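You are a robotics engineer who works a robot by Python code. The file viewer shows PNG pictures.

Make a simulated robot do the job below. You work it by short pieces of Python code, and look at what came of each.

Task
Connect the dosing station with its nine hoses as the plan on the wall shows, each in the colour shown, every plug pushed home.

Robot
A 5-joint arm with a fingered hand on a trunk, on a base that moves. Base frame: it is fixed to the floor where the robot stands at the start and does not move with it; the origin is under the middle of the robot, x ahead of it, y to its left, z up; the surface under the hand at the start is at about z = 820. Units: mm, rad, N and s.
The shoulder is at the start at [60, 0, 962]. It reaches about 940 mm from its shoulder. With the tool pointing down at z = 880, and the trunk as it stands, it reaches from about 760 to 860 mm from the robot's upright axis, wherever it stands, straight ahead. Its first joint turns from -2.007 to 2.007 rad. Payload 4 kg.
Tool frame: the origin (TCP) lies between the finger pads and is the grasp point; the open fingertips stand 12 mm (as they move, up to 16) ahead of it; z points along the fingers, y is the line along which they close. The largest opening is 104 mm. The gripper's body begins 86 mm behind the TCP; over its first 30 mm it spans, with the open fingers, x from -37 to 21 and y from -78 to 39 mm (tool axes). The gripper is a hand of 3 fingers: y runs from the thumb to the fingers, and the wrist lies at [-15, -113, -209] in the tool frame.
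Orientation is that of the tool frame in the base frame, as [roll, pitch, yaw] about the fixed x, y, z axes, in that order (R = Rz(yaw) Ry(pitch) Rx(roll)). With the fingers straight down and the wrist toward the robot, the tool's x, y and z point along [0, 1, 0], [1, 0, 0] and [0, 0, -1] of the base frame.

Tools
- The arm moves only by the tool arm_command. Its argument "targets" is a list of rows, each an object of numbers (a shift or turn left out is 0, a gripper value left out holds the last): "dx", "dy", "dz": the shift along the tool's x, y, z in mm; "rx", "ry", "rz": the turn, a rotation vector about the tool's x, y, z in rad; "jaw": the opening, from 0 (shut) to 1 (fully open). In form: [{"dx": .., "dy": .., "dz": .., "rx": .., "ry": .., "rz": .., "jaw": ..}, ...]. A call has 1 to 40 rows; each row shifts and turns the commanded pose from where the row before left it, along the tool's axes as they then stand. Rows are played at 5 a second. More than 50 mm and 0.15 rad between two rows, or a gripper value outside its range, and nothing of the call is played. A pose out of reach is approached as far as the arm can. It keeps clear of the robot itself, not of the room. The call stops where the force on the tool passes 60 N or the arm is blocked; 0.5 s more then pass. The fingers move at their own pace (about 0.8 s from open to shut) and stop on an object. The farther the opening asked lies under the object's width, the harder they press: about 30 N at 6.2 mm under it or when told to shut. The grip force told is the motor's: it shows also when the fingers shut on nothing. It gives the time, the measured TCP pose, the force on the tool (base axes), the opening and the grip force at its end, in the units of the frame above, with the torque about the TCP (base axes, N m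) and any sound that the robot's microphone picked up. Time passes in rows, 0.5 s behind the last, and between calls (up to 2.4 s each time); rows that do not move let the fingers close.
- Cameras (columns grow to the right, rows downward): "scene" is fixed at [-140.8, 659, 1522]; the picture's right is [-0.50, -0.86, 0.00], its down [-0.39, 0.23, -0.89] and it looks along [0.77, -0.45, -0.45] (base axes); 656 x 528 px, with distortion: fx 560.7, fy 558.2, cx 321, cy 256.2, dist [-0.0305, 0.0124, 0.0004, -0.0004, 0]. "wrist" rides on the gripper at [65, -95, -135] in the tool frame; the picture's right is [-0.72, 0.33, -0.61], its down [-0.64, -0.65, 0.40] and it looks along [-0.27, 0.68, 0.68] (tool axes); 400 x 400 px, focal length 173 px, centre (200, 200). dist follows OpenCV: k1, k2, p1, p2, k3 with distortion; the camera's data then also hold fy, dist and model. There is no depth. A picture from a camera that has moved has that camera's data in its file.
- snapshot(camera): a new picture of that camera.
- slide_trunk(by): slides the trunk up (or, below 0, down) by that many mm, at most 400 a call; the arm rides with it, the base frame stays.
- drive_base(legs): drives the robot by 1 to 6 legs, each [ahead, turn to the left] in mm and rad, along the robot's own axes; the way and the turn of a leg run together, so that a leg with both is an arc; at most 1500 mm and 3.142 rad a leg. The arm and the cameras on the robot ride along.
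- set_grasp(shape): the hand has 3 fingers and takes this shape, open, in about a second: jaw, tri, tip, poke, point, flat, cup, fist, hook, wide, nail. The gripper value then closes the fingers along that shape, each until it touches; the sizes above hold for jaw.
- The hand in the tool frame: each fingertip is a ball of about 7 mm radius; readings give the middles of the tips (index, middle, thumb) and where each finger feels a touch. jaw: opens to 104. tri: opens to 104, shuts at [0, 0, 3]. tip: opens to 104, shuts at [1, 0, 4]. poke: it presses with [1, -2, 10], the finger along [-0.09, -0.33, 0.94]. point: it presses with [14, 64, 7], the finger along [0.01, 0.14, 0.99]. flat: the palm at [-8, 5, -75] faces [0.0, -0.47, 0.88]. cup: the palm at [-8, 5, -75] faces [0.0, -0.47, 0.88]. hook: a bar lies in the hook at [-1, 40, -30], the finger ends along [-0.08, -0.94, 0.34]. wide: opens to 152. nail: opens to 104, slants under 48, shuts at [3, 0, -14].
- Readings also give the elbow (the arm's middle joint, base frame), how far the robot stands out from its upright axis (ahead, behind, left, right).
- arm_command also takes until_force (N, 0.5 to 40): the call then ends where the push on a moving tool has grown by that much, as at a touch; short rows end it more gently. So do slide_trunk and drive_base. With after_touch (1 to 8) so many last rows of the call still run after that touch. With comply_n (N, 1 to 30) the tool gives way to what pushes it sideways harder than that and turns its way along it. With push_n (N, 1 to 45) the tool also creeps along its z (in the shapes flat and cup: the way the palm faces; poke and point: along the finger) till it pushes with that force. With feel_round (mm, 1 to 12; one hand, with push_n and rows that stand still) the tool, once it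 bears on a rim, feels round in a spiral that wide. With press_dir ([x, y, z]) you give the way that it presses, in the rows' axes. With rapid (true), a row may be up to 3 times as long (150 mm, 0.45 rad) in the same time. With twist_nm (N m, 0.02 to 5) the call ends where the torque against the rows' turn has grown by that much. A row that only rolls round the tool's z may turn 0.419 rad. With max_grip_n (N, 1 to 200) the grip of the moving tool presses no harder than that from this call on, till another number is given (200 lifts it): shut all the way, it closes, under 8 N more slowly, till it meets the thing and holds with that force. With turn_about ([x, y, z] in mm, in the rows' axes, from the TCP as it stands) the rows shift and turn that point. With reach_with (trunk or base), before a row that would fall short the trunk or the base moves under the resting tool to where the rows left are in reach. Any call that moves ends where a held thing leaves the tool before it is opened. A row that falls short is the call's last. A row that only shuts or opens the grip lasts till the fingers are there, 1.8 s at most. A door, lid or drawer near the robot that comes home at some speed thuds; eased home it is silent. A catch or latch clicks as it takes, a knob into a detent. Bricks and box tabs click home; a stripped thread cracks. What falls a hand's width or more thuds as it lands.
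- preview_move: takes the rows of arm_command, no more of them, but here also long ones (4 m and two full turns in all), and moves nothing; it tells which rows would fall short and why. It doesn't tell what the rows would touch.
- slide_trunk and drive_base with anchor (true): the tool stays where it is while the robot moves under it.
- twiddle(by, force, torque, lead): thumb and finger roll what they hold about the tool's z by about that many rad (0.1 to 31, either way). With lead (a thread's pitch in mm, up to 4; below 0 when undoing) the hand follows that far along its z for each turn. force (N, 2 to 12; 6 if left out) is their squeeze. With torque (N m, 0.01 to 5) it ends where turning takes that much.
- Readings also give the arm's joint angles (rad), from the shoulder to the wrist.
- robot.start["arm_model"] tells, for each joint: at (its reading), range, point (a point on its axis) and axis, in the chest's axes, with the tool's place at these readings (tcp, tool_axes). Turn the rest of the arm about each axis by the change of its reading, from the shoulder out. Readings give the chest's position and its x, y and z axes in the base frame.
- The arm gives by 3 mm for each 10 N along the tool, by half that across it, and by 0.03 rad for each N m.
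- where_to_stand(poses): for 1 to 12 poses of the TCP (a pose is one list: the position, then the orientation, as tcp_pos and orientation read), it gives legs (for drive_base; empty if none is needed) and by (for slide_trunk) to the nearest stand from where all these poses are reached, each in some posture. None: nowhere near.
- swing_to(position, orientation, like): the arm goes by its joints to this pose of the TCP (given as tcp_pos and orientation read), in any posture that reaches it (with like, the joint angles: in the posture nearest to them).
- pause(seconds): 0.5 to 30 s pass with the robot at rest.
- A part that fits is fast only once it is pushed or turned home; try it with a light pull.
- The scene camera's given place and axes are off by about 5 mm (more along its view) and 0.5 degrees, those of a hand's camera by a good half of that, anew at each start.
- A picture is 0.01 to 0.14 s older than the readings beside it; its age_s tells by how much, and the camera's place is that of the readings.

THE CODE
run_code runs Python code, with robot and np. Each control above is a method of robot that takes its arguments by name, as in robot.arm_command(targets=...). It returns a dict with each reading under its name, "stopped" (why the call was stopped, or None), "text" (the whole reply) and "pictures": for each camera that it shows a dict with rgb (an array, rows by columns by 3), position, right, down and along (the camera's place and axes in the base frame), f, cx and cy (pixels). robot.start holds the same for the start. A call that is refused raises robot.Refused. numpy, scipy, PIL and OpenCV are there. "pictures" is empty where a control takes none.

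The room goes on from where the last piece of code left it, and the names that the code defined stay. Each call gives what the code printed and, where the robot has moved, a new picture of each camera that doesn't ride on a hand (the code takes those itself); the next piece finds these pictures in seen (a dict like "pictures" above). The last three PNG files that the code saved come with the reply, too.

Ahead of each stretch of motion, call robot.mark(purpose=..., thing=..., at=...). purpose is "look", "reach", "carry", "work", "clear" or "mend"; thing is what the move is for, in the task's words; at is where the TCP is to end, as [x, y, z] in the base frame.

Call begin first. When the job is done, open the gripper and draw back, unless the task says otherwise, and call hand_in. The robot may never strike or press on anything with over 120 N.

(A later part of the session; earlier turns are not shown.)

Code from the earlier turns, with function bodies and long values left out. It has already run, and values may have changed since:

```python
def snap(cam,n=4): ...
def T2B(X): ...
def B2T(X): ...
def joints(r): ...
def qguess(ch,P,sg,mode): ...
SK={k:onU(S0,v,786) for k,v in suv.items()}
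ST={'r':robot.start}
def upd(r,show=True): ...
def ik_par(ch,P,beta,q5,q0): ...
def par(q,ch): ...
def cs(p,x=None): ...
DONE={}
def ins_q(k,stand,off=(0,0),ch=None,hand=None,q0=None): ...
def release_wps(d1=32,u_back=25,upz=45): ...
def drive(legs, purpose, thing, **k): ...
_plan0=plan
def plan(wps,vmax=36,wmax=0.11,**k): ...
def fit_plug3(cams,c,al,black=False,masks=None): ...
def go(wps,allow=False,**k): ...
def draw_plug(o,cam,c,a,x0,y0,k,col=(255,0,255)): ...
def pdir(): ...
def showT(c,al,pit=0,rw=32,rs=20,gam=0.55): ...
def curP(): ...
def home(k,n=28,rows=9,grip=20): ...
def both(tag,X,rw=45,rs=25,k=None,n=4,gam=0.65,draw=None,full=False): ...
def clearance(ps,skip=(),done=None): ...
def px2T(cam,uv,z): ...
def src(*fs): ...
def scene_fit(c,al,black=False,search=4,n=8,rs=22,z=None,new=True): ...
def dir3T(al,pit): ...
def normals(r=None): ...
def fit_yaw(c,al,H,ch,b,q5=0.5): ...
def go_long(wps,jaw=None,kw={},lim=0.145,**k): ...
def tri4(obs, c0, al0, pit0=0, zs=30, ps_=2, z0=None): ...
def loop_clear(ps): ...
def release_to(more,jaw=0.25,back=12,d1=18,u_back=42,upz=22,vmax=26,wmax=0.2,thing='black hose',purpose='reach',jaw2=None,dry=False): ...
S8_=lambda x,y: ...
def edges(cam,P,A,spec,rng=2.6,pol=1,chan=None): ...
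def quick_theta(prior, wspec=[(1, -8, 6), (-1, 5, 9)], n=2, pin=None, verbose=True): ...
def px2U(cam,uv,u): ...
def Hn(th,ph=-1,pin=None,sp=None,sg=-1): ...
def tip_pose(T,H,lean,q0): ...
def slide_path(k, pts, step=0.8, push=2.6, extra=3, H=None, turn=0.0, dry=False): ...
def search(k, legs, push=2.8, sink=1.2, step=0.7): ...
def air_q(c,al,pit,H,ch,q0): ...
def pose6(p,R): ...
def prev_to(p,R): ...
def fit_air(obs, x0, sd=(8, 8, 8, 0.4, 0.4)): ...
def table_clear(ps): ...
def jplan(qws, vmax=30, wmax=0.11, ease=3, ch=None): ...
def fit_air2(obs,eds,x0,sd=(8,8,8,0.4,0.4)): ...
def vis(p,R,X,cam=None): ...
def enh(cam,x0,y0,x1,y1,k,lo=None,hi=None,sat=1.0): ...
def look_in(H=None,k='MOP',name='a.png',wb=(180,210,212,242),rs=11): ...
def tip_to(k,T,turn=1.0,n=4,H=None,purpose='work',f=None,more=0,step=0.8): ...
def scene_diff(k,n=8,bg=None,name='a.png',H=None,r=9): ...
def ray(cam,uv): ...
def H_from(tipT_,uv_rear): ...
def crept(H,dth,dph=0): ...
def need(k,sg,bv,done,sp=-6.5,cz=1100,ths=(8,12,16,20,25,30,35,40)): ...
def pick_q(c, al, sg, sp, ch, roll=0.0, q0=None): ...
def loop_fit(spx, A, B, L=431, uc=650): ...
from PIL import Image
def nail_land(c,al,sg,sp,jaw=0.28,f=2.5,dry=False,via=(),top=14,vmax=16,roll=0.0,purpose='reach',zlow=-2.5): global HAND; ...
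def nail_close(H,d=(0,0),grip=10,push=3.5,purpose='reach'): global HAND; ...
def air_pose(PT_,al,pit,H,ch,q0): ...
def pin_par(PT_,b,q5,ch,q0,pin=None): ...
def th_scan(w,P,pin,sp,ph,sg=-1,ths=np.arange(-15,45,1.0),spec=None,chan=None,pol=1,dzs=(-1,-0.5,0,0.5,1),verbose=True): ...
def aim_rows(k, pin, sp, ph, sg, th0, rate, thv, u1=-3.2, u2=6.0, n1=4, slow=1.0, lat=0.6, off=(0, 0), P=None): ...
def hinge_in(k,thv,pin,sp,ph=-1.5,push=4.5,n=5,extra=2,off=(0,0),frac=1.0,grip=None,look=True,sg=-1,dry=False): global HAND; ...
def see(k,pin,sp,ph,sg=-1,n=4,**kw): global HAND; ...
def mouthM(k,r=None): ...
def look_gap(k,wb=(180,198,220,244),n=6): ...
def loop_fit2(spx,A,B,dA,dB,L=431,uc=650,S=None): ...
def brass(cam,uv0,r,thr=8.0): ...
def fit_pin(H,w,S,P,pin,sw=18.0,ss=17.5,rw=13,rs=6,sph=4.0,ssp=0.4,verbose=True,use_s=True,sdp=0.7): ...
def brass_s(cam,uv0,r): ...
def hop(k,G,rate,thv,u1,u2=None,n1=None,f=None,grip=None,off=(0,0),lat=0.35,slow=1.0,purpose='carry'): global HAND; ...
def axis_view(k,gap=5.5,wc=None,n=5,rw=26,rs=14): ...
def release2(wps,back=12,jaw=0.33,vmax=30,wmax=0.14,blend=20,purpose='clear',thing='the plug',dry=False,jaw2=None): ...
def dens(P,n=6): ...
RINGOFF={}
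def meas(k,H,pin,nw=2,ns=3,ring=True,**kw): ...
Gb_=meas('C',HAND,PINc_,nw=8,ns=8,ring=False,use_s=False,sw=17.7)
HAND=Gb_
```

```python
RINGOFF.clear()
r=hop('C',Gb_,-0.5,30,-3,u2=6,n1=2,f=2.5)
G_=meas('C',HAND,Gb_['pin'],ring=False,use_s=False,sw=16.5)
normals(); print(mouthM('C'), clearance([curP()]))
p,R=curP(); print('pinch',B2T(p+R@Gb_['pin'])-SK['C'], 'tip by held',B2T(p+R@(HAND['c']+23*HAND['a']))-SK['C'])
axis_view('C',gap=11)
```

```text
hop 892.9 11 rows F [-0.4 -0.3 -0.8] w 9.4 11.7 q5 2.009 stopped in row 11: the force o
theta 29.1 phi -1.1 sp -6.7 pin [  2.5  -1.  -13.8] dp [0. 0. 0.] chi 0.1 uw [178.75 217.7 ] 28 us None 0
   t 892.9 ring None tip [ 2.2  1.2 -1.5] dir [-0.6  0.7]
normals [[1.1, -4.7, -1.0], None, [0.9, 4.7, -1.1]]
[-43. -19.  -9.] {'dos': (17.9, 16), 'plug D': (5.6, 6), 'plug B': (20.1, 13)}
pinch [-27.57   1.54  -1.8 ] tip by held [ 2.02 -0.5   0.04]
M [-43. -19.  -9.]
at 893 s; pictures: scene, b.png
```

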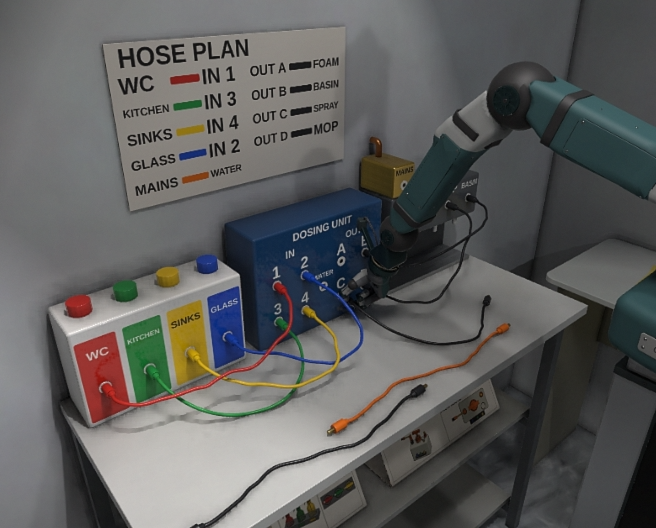

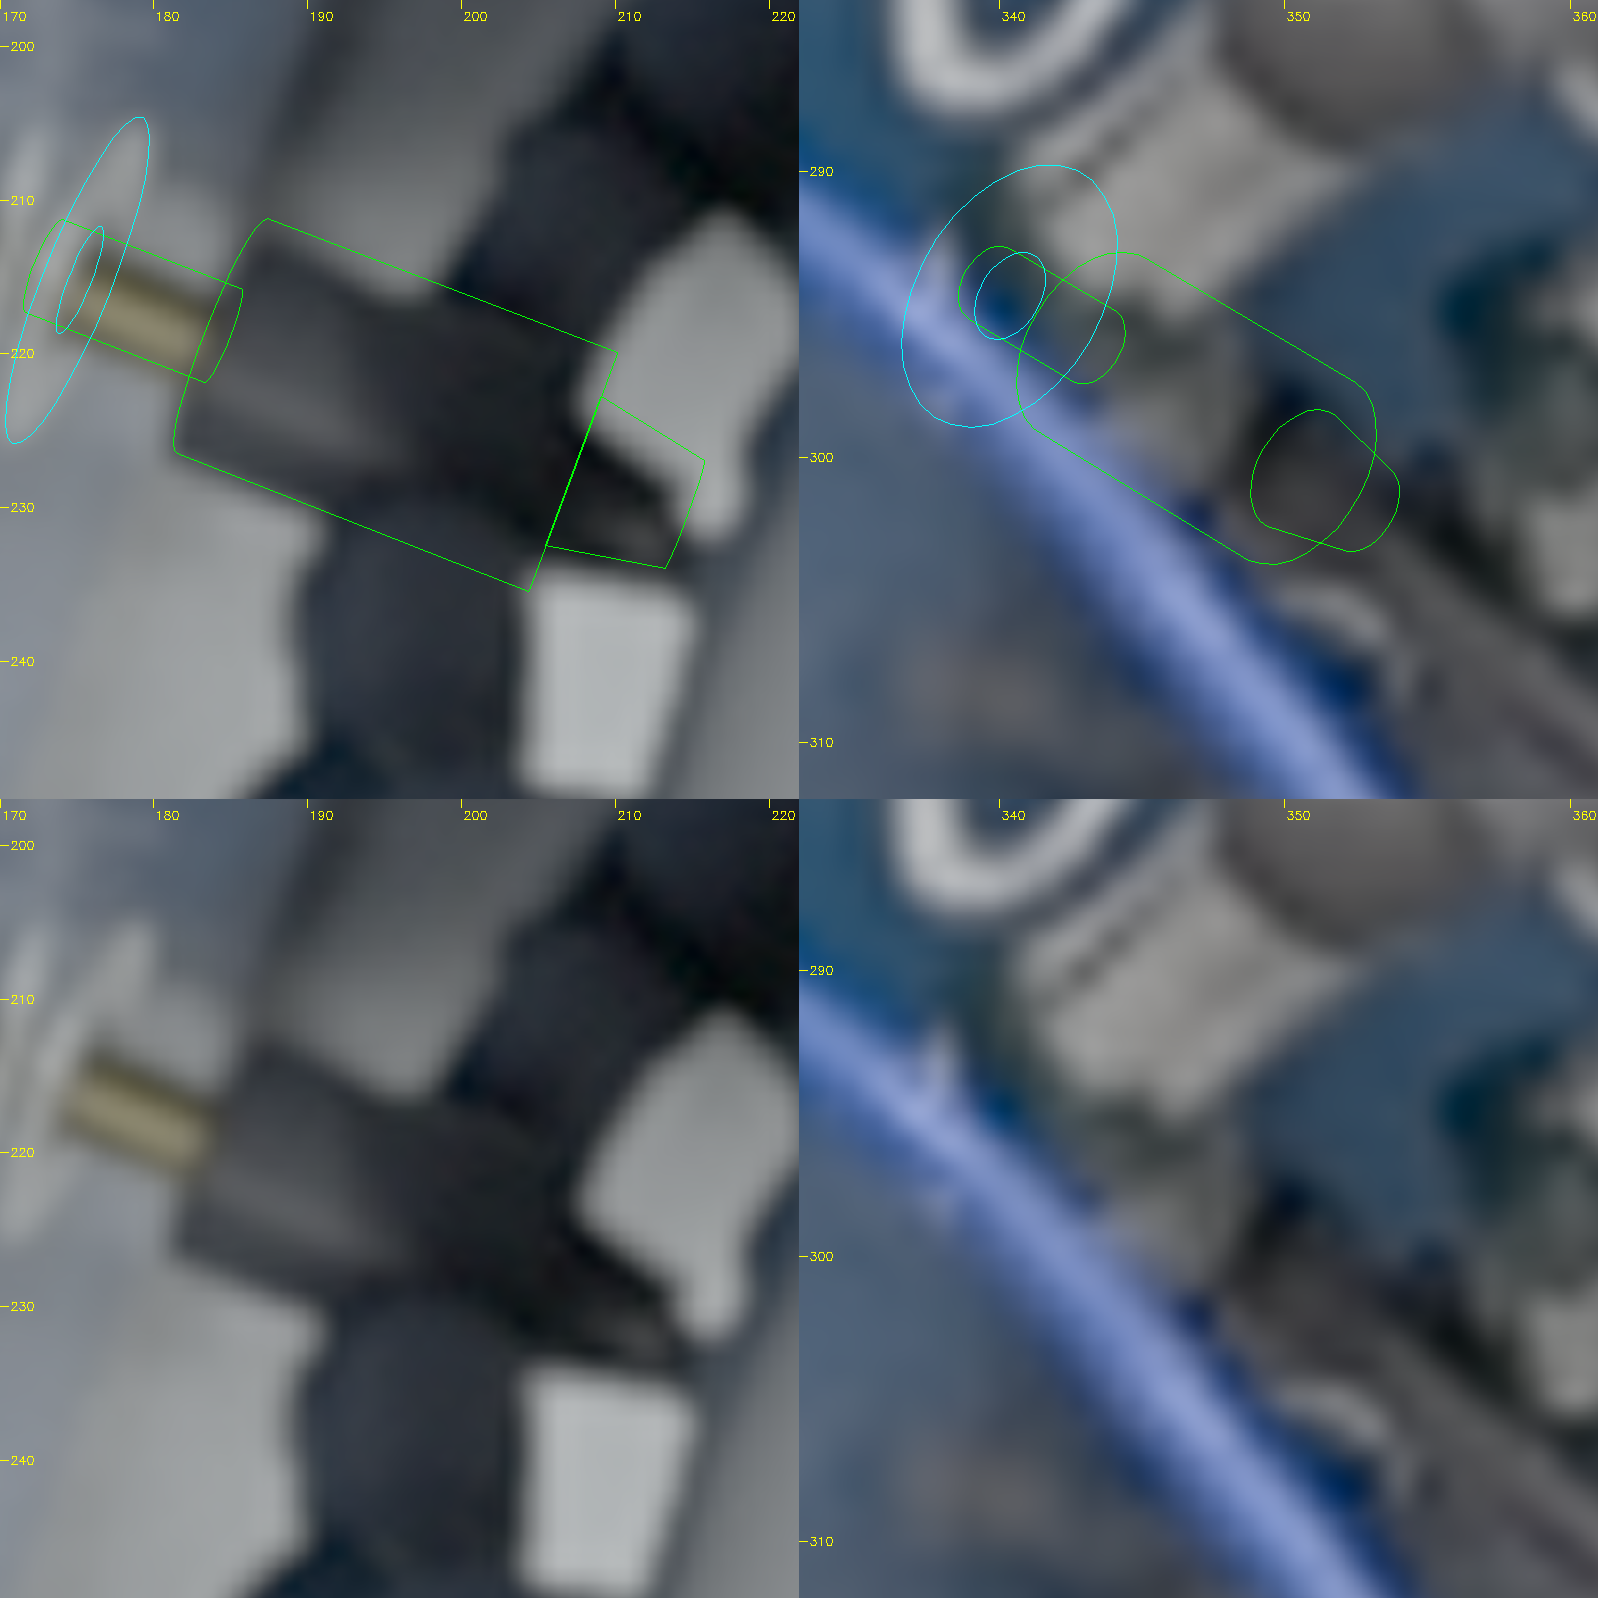

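```python
r=hinge_in('C',31,Gb_['pin'],-6.7,ph=-1,push=5,n=3,extra=4,frac=0.7,look=False,sg=1)
p,R=curP(); print('pinch',B2T(p+R@Gb_['pin'])-SK['C'],clearance([curP()]))
axis_view('C',gap=5.5)
```

```text
pinch [-27.57   1.54  -1.8 ] shift [ 0.   -1.07  1.26]
[1.5  1.09 1.54 0.1  2.03] 0.008 {'dos': (14.0, 8), 'plug D': (5.4, 6), 'plug B': (17.4, 13)}
t 894.8 stop None tcpT [748.63 -37.78 870.9 ] F_T [-0.65 -0.91  0.2 ] Tq [ 0.01  0.03 -0.01] w 8.6 gf 7.9 tips [[2.7, 11.7, -12.5], [-8.6, -1.7, -59.6], [2.3, -13.3, -14.4]] q [1.5  1.09 1.52 0.11 2.02] base [ 104.16 -178.23] 90.7 cz 1239.3 {'mean force': [-2.5, -1.87, -3.38], 'touch': [[2.7, 8.5, -13.1], None, [1.7, -9.5, -15.1]], "joints allow a turn about the tool's z of": [0.0, 0.0]}
normals [[0.0, -3.2, -0.6], None, [-0.6, 3.8, -0.7]]
HEARD None
pinch [-23.68   1.62   0.69] {'dos': (15.1, 8), 'plug D': (7.4, 6), 'plug B': (18.9, 13)}
M [ 7. 39. 14.]
at 895 s; pictures: scene, b.png
```

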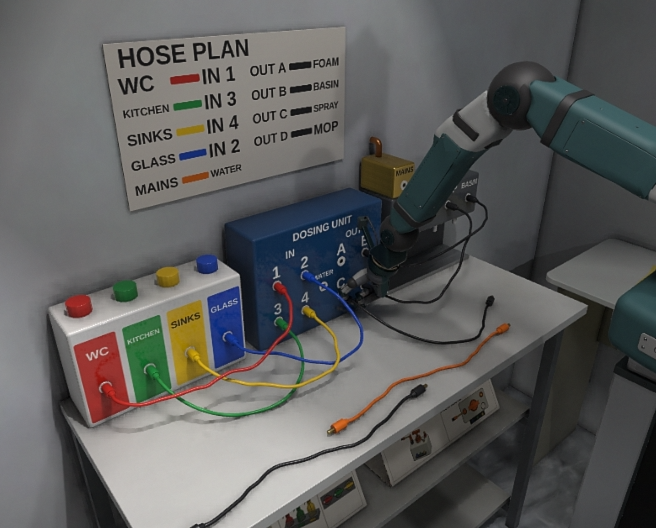

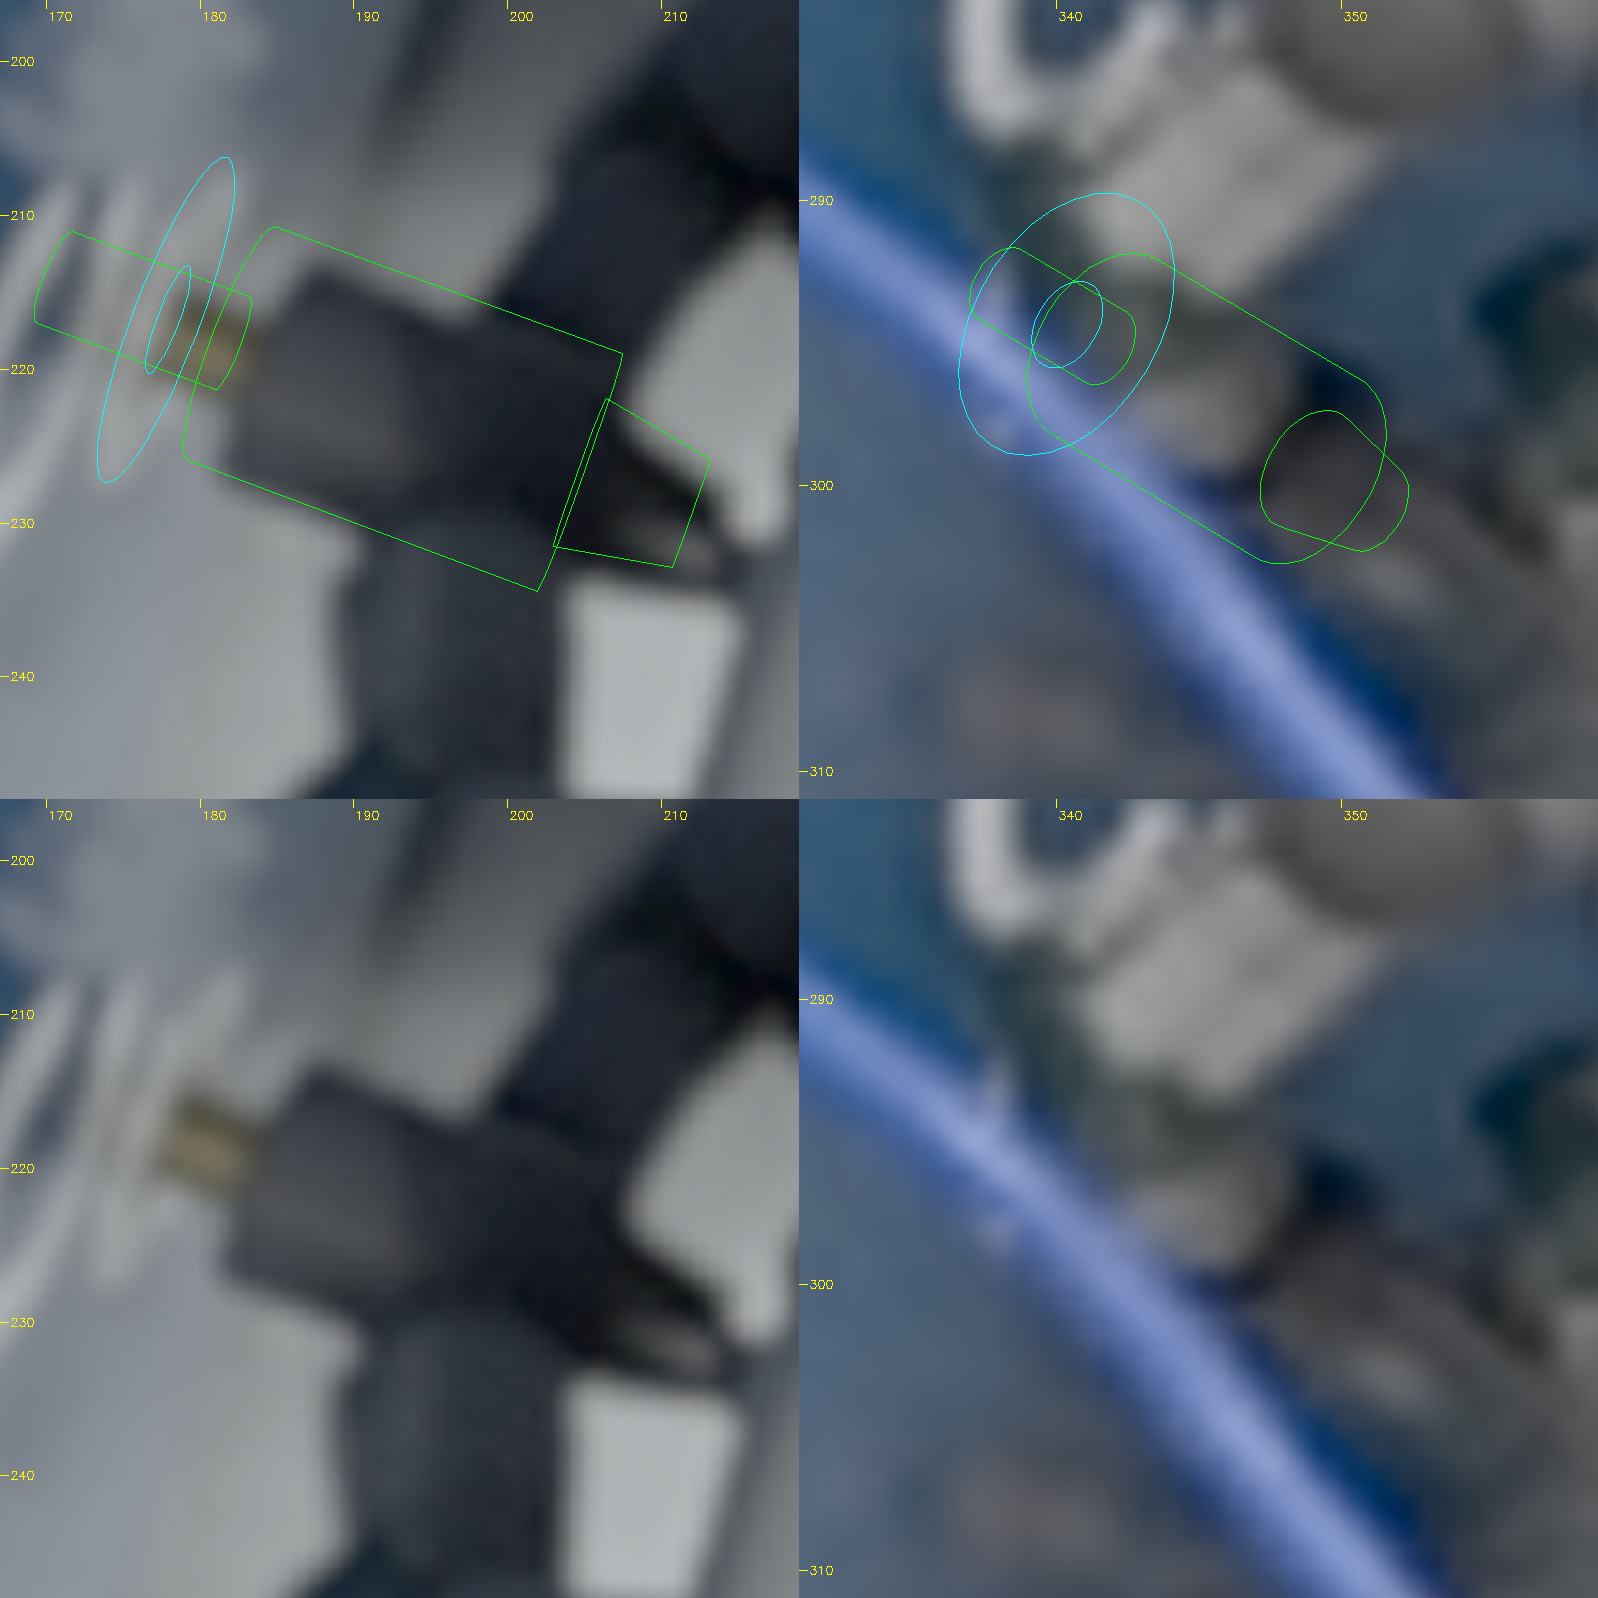

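```python
r=home('C',n=28,rows=9,grip=24)
normals(); p,R=curP(); print('pinch',B2T(p+R@Gb_['pin'])-SK['C'],clearance([curP()]), r['text'][-400:])
axis_view('C',gap=0.6)
```

```text
t 897.6 stop None tcpT [759.31 -40.74 869.6 ] F_T [-26.8    5.36   0.4 ] Tq [-0.01 -0.19 -0.32] w 9.6 gf 23.6 tips [[2.0, 10.5, -14.4], [-9.4, -2.1, -57.6], [-2.1, -12.7, -15.6]] q [1.51 1.13 1.45 0.16 2.03] base [ 104.16 -178.23] 90.7 cz 1239.1 {'mean force': [-18.08, 0.0, -0.32], 'touch': [[3.0, 8.1, -13.5], None, [-0.9, -9.5, -15.0]], "joints allow a turn about the tool's z of": [0.0, 0.0], 'heard': 'snap'}
HEARD snap
normals [[1.0, -2.4, 0.9], None, [1.2, 3.2, 0.6]]
pinch [-13.02  -1.3   -0.58] {'dos': (4.3, 8), 'plug D': (3.8, 4), 'plug B': (12.3, 13)} .508, 1.126, 0.0, 1.45, 0.0, 0.161, 2.026]
elbow: [432.0, -22.9, 1350.7]
joints allow a turn about the tool's z of: [0.0, 0.0]
trunk travel left (down, up): [-752.0, 238.0]
robot x, y, heading: [130.2, -160.2, 1.737]
stands out: [286.0, 286.0, 326.0, 664.0]
chest position: [125.9, -157.7, 1239.1]
chest axes: [[-0.1654, 0.9862, -0.0005], [-0.9862, -0.1654, -0.0028], [-0.0028, 0.0, 1.0]]
heard: snap
M [  55.  121. -164.]
at 898 s; pictures: scene, b.png
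```

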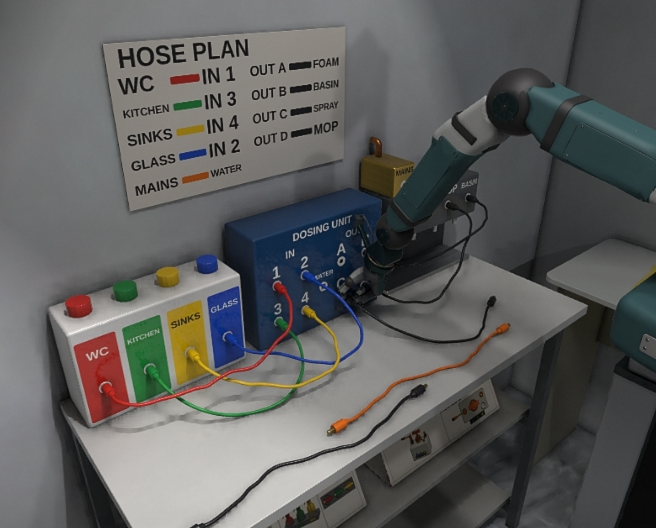

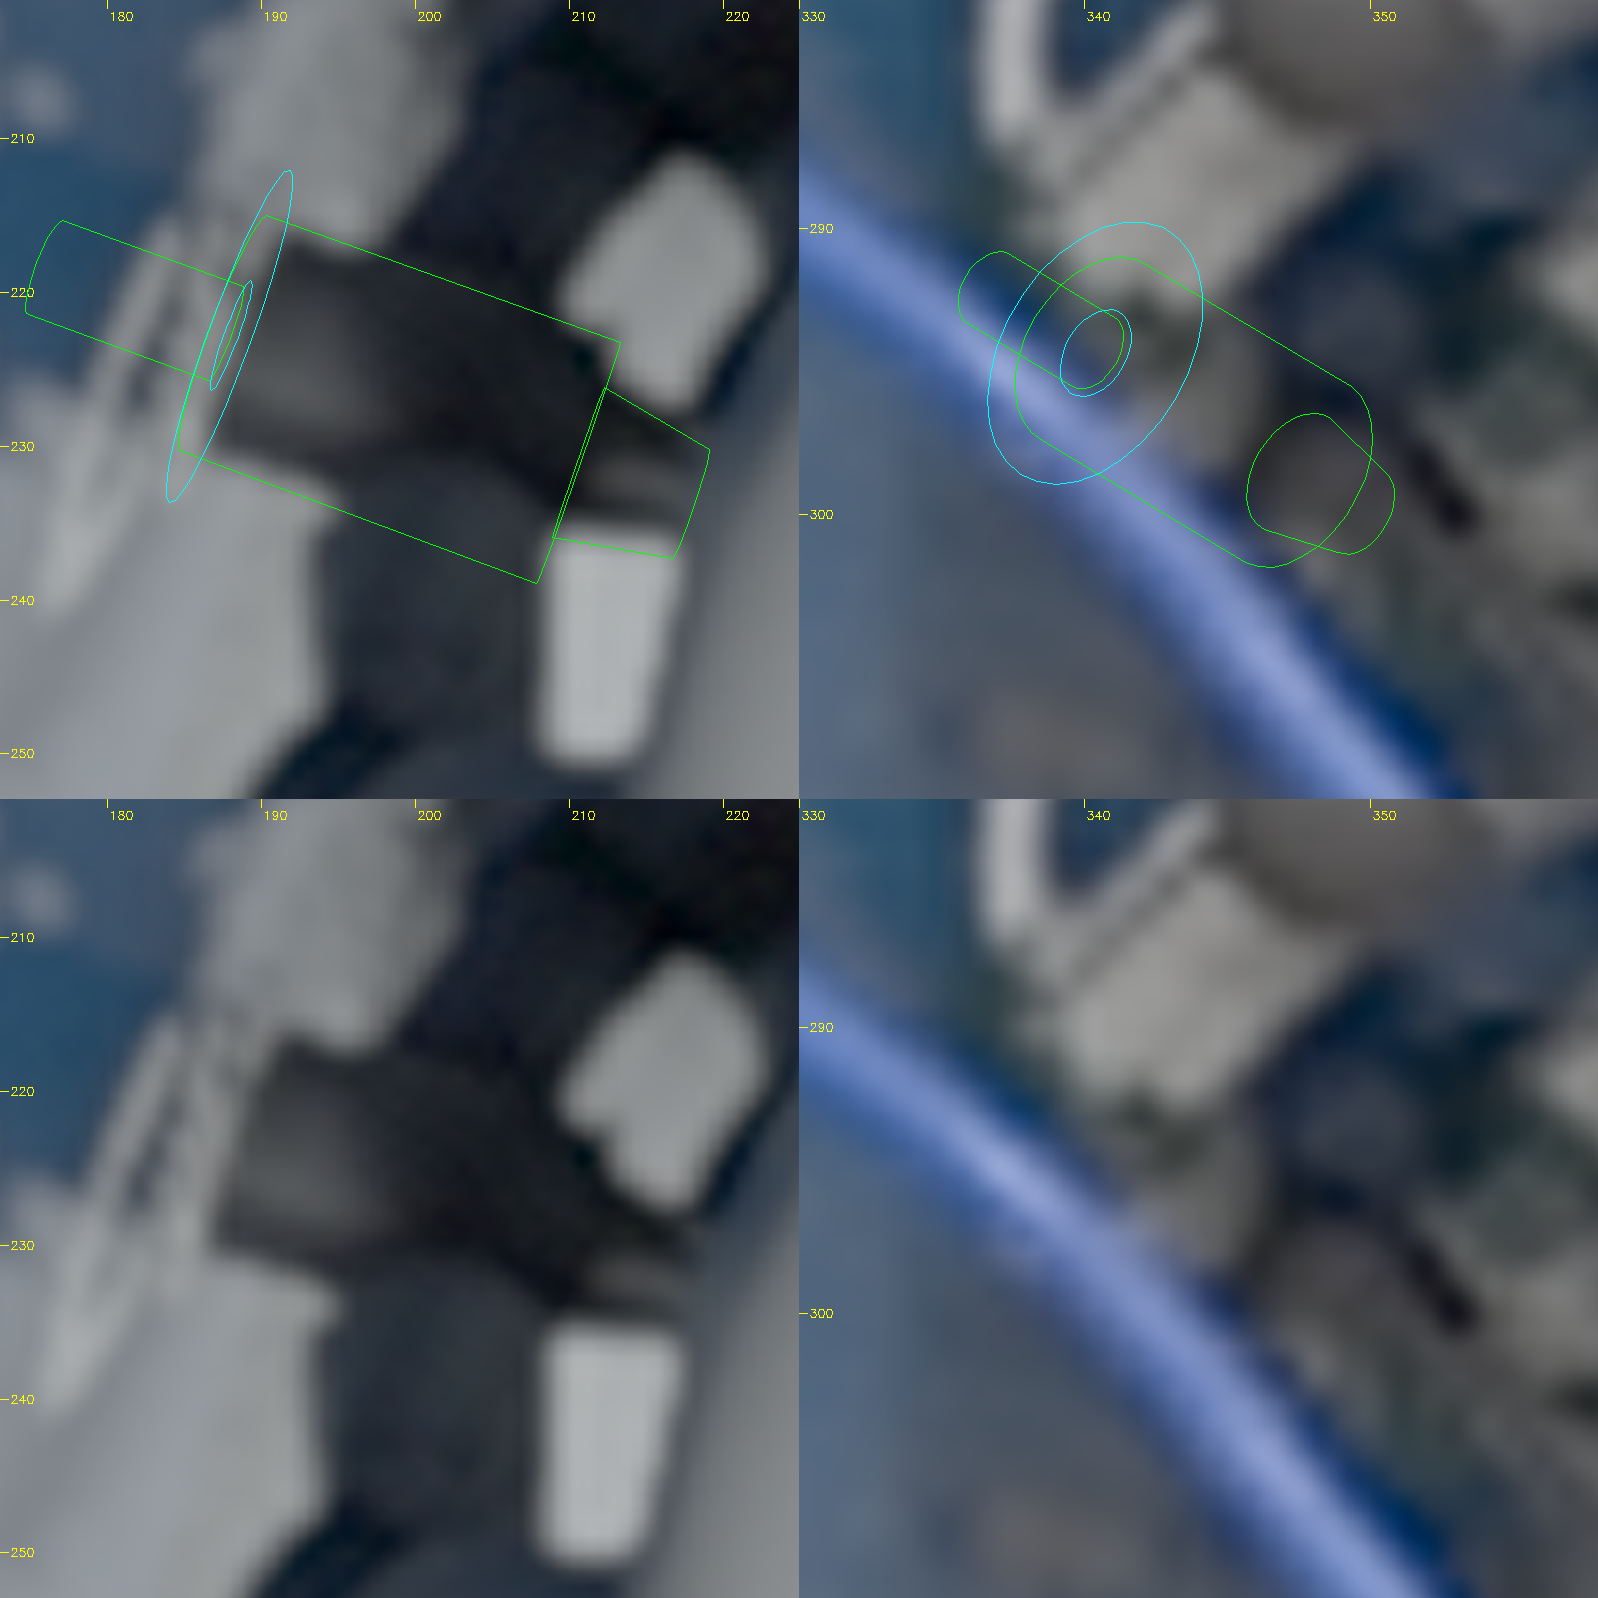

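```python
DONE['C']='black'
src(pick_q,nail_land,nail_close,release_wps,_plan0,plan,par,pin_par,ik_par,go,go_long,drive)
S_=cs(snap('scene',8)); ST['Sx']=S_
enh(S_,350,260,530,400,8,lo=2).shape
Image.fromarray(enh(S_,340,250,530,410,8,lo=1)).save('a.png')
```

```text
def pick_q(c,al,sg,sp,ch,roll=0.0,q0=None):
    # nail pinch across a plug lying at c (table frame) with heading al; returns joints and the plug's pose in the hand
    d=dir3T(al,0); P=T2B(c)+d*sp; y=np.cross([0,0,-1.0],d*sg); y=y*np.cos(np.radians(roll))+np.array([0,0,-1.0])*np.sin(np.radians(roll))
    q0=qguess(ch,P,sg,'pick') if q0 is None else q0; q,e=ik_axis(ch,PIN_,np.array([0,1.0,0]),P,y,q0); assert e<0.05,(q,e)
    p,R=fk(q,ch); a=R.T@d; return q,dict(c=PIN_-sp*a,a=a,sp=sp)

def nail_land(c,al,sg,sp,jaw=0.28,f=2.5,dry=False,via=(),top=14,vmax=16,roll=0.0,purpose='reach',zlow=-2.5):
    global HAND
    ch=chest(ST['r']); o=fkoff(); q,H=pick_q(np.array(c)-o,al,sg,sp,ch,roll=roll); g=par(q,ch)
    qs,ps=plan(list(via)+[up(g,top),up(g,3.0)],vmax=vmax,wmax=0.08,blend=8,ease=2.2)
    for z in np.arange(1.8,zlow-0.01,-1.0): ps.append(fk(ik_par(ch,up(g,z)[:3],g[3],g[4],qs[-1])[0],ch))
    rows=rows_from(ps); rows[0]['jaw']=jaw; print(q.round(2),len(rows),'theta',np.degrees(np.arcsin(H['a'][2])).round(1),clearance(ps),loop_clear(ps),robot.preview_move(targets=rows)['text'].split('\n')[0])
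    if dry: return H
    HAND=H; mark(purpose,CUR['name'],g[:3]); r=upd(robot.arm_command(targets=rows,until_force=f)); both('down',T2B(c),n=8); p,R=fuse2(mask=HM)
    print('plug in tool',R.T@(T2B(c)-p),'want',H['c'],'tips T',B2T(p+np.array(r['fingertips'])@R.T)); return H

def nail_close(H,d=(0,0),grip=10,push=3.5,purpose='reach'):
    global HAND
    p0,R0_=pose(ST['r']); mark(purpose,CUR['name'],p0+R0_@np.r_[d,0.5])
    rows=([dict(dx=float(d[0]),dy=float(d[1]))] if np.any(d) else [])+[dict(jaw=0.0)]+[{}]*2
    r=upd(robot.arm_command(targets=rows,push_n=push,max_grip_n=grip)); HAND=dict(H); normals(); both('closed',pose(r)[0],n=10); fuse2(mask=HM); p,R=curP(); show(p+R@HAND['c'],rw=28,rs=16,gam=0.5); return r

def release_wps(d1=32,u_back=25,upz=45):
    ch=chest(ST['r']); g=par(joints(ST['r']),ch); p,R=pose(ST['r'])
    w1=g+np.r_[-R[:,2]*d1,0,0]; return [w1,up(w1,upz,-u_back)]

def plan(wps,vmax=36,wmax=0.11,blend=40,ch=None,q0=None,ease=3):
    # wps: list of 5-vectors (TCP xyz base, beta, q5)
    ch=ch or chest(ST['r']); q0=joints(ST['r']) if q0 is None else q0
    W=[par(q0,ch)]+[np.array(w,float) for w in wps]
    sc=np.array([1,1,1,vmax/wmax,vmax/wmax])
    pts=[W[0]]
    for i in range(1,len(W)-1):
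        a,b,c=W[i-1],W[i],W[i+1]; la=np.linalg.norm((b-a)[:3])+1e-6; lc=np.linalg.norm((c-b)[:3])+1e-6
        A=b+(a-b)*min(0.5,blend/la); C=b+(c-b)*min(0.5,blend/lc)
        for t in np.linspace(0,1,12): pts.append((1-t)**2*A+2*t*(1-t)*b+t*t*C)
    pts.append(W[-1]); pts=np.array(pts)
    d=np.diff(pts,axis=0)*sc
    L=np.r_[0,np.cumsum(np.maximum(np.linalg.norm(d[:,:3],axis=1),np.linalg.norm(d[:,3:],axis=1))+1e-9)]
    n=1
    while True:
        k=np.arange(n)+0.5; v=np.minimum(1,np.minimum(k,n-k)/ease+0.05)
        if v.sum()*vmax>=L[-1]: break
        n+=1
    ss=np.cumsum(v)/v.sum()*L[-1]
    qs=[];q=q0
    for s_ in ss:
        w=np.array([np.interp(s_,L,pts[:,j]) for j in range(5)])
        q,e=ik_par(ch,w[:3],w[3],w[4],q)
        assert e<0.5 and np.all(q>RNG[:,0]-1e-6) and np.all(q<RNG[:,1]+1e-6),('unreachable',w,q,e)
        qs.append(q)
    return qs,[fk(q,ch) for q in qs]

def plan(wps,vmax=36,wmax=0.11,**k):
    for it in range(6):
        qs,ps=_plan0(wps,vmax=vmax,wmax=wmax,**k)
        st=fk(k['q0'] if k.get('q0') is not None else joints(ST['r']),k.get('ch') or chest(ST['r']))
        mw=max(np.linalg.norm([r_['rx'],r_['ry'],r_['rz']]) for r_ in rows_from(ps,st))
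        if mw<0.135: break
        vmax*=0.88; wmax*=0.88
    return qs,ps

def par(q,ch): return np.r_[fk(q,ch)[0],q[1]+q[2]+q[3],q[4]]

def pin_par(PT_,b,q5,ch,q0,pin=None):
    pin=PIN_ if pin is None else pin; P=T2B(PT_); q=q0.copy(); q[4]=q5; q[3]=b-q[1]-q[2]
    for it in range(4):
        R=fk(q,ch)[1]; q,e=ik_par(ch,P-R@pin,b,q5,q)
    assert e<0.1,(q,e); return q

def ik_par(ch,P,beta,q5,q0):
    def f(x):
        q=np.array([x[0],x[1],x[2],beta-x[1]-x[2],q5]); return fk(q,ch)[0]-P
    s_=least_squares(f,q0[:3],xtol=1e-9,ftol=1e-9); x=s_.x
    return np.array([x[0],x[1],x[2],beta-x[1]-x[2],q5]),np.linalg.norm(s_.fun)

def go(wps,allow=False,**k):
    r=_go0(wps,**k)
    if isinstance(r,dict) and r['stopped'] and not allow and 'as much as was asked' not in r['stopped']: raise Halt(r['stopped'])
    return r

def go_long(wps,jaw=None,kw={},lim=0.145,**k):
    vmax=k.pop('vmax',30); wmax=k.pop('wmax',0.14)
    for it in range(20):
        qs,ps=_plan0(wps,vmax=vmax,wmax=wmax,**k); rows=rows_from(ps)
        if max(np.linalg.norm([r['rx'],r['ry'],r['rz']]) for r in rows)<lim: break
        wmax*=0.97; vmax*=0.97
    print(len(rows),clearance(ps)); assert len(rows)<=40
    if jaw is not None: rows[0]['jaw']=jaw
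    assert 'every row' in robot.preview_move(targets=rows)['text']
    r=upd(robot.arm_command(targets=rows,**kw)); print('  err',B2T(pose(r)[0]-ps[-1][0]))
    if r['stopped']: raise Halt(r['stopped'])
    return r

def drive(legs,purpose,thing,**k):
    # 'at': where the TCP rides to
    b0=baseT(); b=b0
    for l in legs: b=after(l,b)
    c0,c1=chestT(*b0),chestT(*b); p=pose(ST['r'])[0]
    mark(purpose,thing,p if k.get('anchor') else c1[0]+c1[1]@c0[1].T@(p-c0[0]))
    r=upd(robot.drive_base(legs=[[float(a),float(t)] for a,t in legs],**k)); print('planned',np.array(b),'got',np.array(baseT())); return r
at 898 s; pictures: a.png
```

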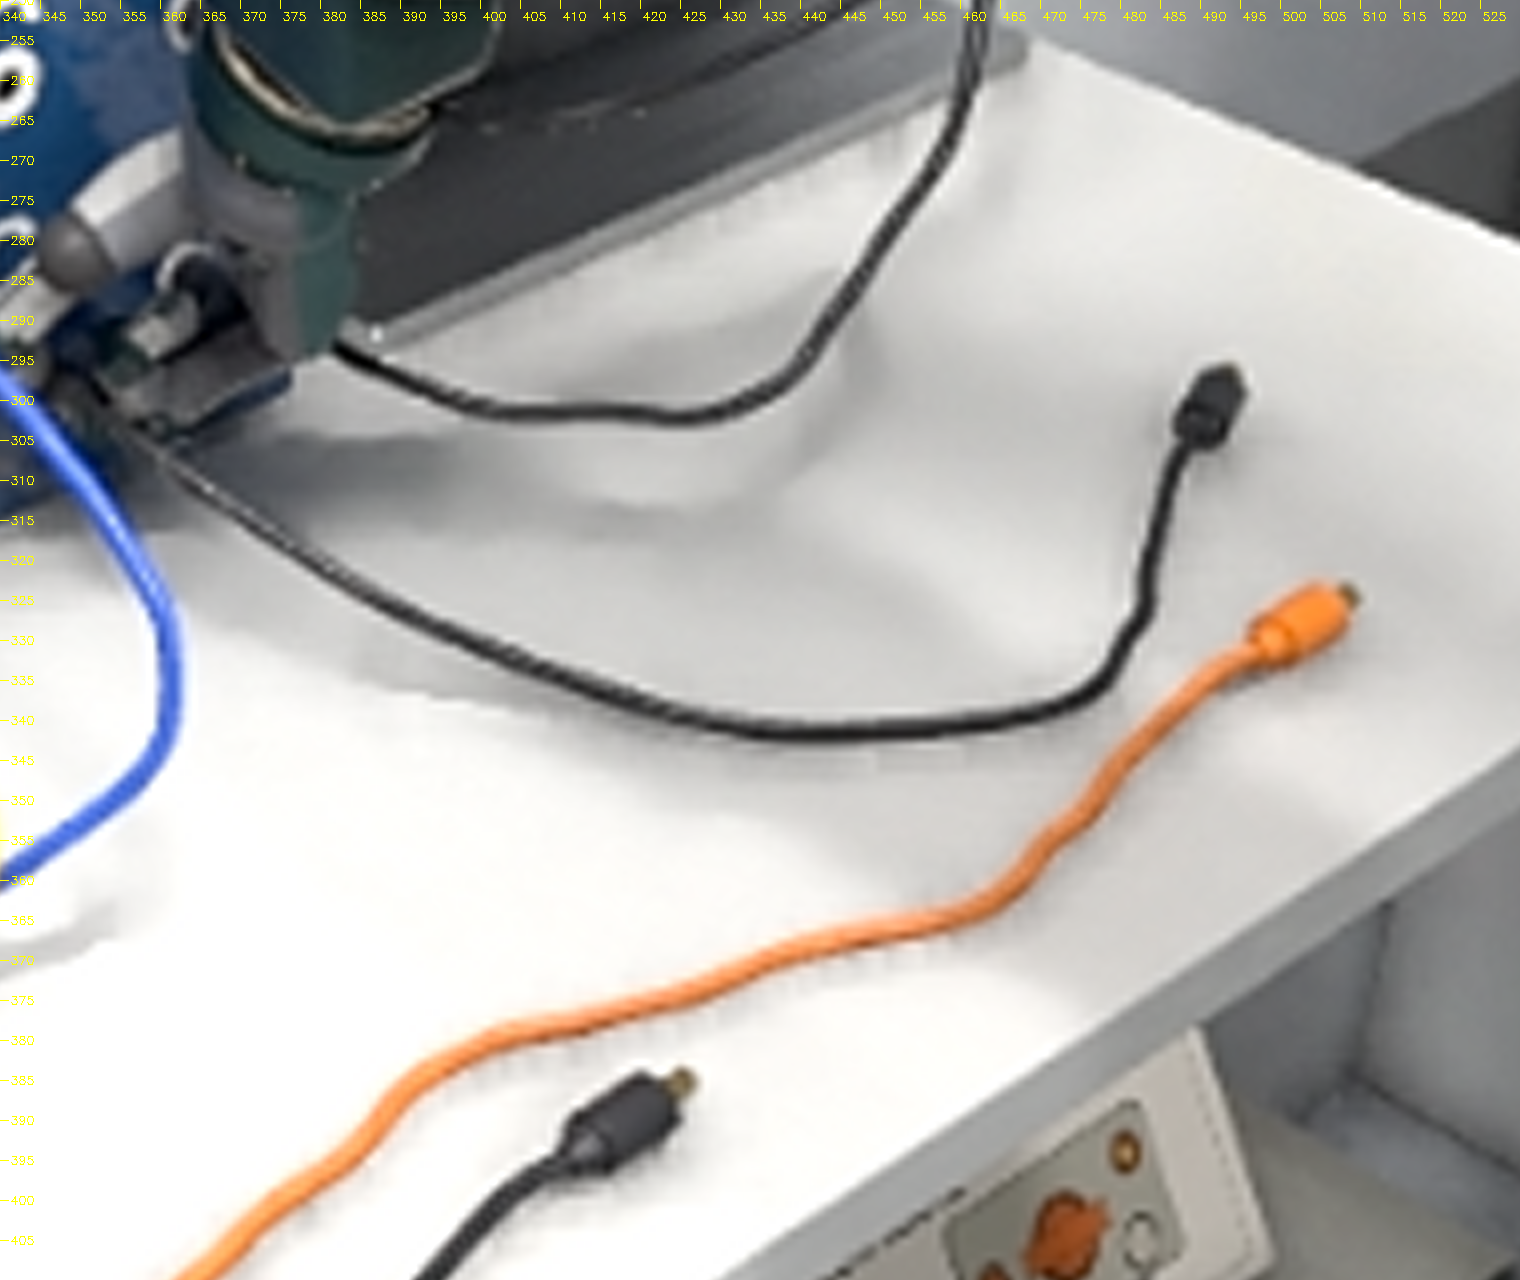

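```python
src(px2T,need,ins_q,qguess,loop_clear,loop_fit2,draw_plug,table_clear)
for px in [(490.8,300.8),(493.5,296),(487.8,305.5),(485.5,312),(483,325),(478,335),(465,340),(440,341.5),(503,327.5),(508.5,324),(497,331),(418,390),(425,385.3)]:
    print(px,px2T(S_,px,828.4) if px2T.__code__.co_argcount>=3 else None)
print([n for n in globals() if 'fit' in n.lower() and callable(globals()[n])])
```

```text
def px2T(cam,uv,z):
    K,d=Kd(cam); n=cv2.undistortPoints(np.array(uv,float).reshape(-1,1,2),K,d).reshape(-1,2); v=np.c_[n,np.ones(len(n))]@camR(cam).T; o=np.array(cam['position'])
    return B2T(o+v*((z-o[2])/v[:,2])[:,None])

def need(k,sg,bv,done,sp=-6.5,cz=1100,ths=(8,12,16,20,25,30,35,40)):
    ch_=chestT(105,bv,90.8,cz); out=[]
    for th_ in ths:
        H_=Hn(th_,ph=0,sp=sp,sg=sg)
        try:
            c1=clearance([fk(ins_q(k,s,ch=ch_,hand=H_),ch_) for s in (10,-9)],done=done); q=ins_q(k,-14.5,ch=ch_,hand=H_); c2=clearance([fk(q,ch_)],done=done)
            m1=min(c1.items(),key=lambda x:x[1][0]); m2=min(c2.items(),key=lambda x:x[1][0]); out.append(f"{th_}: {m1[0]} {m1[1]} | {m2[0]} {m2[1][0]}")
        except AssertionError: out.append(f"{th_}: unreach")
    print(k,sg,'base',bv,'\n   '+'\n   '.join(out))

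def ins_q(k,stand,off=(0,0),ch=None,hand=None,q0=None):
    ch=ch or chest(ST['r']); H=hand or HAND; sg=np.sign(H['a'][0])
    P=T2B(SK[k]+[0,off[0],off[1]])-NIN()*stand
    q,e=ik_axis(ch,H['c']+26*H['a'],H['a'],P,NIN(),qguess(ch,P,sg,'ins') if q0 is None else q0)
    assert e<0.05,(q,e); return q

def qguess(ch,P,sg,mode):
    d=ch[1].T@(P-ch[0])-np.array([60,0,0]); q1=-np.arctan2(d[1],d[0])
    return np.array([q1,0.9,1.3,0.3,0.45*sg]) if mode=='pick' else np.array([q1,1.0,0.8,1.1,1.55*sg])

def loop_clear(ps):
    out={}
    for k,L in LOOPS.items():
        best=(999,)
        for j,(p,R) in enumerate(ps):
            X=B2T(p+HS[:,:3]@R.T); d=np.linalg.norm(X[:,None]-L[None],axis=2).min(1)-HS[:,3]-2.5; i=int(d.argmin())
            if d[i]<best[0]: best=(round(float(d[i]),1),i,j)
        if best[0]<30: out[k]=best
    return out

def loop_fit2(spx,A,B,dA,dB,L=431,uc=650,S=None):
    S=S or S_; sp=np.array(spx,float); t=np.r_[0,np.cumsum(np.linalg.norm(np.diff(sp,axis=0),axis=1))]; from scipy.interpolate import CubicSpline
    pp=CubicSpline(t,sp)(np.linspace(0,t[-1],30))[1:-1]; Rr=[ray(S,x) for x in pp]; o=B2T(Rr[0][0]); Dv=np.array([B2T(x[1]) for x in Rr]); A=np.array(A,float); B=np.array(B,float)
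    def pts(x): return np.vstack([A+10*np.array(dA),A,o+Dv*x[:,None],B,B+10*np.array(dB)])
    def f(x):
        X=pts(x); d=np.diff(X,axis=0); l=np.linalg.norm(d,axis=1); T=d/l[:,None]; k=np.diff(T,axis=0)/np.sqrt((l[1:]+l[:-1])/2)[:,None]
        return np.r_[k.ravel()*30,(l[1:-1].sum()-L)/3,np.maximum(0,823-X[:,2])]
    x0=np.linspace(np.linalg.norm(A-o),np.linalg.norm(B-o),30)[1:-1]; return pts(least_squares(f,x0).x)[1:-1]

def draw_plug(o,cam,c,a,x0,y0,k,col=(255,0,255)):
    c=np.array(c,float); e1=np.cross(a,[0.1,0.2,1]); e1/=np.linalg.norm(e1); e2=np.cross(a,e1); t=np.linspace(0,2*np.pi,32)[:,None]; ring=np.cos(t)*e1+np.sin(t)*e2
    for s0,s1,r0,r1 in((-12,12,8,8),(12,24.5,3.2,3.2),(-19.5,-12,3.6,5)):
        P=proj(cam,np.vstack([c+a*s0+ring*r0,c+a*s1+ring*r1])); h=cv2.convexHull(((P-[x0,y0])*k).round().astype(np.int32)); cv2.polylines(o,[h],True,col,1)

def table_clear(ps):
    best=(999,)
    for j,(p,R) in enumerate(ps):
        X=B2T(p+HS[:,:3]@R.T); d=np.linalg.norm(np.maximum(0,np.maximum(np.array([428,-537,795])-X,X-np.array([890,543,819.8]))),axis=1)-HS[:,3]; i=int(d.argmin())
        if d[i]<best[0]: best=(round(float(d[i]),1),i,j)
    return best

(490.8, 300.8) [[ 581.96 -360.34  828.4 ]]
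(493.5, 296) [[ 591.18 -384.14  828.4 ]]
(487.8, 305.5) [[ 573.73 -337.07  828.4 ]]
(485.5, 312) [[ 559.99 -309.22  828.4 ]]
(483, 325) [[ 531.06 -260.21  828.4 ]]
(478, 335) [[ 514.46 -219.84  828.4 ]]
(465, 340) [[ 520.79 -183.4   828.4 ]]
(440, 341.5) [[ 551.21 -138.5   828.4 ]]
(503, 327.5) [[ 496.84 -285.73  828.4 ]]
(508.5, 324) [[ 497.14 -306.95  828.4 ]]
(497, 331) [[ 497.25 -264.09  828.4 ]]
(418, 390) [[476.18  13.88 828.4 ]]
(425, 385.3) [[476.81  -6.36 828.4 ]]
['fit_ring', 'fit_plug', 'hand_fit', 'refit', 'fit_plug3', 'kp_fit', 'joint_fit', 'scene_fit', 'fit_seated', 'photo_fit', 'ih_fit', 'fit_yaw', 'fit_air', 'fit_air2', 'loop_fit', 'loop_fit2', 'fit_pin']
at 898 s; pictures: none, as the robot has not moved
```

```python
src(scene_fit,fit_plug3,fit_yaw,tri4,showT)
print(B2T(S_['position']))
outs=[]
for al_ in (-50,-60,-70):
    o=enh(S_,478,288,504,314,24,lo=1); draw_plug(o,S_,T2B([583,-361,828.4]),dir3T(al_,0),478,288,24,col=(0,255,0)); outs.append(o)
Image.fromarray(np.hstack(outs)).save('a.png')
need('SPRAY',-1,-178,DONE,cz=1239,ths=(16,20,25,30,40,50,60))
need('SPRAY',-1,-260,DONE,cz=1239,ths=(16,20,25,30,40,50,60))
```

```text
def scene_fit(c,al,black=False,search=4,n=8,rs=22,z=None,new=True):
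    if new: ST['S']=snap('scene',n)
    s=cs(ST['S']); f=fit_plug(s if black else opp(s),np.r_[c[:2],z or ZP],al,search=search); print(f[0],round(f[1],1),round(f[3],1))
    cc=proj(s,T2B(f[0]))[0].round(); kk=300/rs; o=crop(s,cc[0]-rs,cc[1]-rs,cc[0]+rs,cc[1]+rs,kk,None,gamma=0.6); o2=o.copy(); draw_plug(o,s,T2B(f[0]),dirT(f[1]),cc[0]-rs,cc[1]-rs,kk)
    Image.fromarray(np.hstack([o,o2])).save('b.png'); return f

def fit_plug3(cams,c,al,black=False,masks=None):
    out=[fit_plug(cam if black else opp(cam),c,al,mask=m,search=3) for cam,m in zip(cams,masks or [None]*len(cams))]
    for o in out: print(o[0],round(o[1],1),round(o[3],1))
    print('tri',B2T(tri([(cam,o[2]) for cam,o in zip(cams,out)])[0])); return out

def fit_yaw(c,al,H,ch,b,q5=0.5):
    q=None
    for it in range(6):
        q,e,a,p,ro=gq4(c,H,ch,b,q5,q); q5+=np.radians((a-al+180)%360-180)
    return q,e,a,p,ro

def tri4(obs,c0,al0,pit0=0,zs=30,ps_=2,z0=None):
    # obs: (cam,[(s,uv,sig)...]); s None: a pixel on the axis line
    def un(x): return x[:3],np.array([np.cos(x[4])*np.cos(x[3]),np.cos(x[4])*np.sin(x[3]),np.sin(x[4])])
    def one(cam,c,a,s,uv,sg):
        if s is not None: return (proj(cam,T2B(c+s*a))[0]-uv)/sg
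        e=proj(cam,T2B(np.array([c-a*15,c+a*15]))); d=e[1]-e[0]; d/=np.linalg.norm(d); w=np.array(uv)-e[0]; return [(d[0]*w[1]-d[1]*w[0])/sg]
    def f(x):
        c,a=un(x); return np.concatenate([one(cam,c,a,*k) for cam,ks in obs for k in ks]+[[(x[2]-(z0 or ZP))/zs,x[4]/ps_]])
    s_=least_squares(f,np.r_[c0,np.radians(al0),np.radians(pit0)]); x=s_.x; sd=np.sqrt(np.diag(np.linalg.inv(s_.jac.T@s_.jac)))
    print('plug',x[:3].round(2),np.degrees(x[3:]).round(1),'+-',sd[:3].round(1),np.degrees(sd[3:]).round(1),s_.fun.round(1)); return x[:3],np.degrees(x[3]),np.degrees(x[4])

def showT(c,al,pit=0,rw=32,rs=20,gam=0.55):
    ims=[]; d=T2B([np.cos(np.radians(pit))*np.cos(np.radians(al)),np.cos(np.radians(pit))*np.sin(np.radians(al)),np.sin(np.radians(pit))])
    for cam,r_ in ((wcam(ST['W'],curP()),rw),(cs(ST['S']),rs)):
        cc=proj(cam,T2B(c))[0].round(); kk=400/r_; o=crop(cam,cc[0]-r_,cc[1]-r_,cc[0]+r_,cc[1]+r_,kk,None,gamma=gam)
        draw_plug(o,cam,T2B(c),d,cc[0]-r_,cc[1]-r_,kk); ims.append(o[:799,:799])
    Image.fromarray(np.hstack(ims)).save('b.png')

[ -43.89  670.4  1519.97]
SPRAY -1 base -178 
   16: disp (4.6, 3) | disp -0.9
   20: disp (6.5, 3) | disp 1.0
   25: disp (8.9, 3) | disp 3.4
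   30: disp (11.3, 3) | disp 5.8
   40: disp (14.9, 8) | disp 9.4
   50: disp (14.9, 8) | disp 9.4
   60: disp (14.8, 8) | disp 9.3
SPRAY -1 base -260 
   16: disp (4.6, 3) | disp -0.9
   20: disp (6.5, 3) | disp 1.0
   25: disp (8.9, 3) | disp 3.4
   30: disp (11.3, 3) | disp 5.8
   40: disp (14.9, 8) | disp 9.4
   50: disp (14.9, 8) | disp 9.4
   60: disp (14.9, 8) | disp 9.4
at 898 s; pictures: a.png
```

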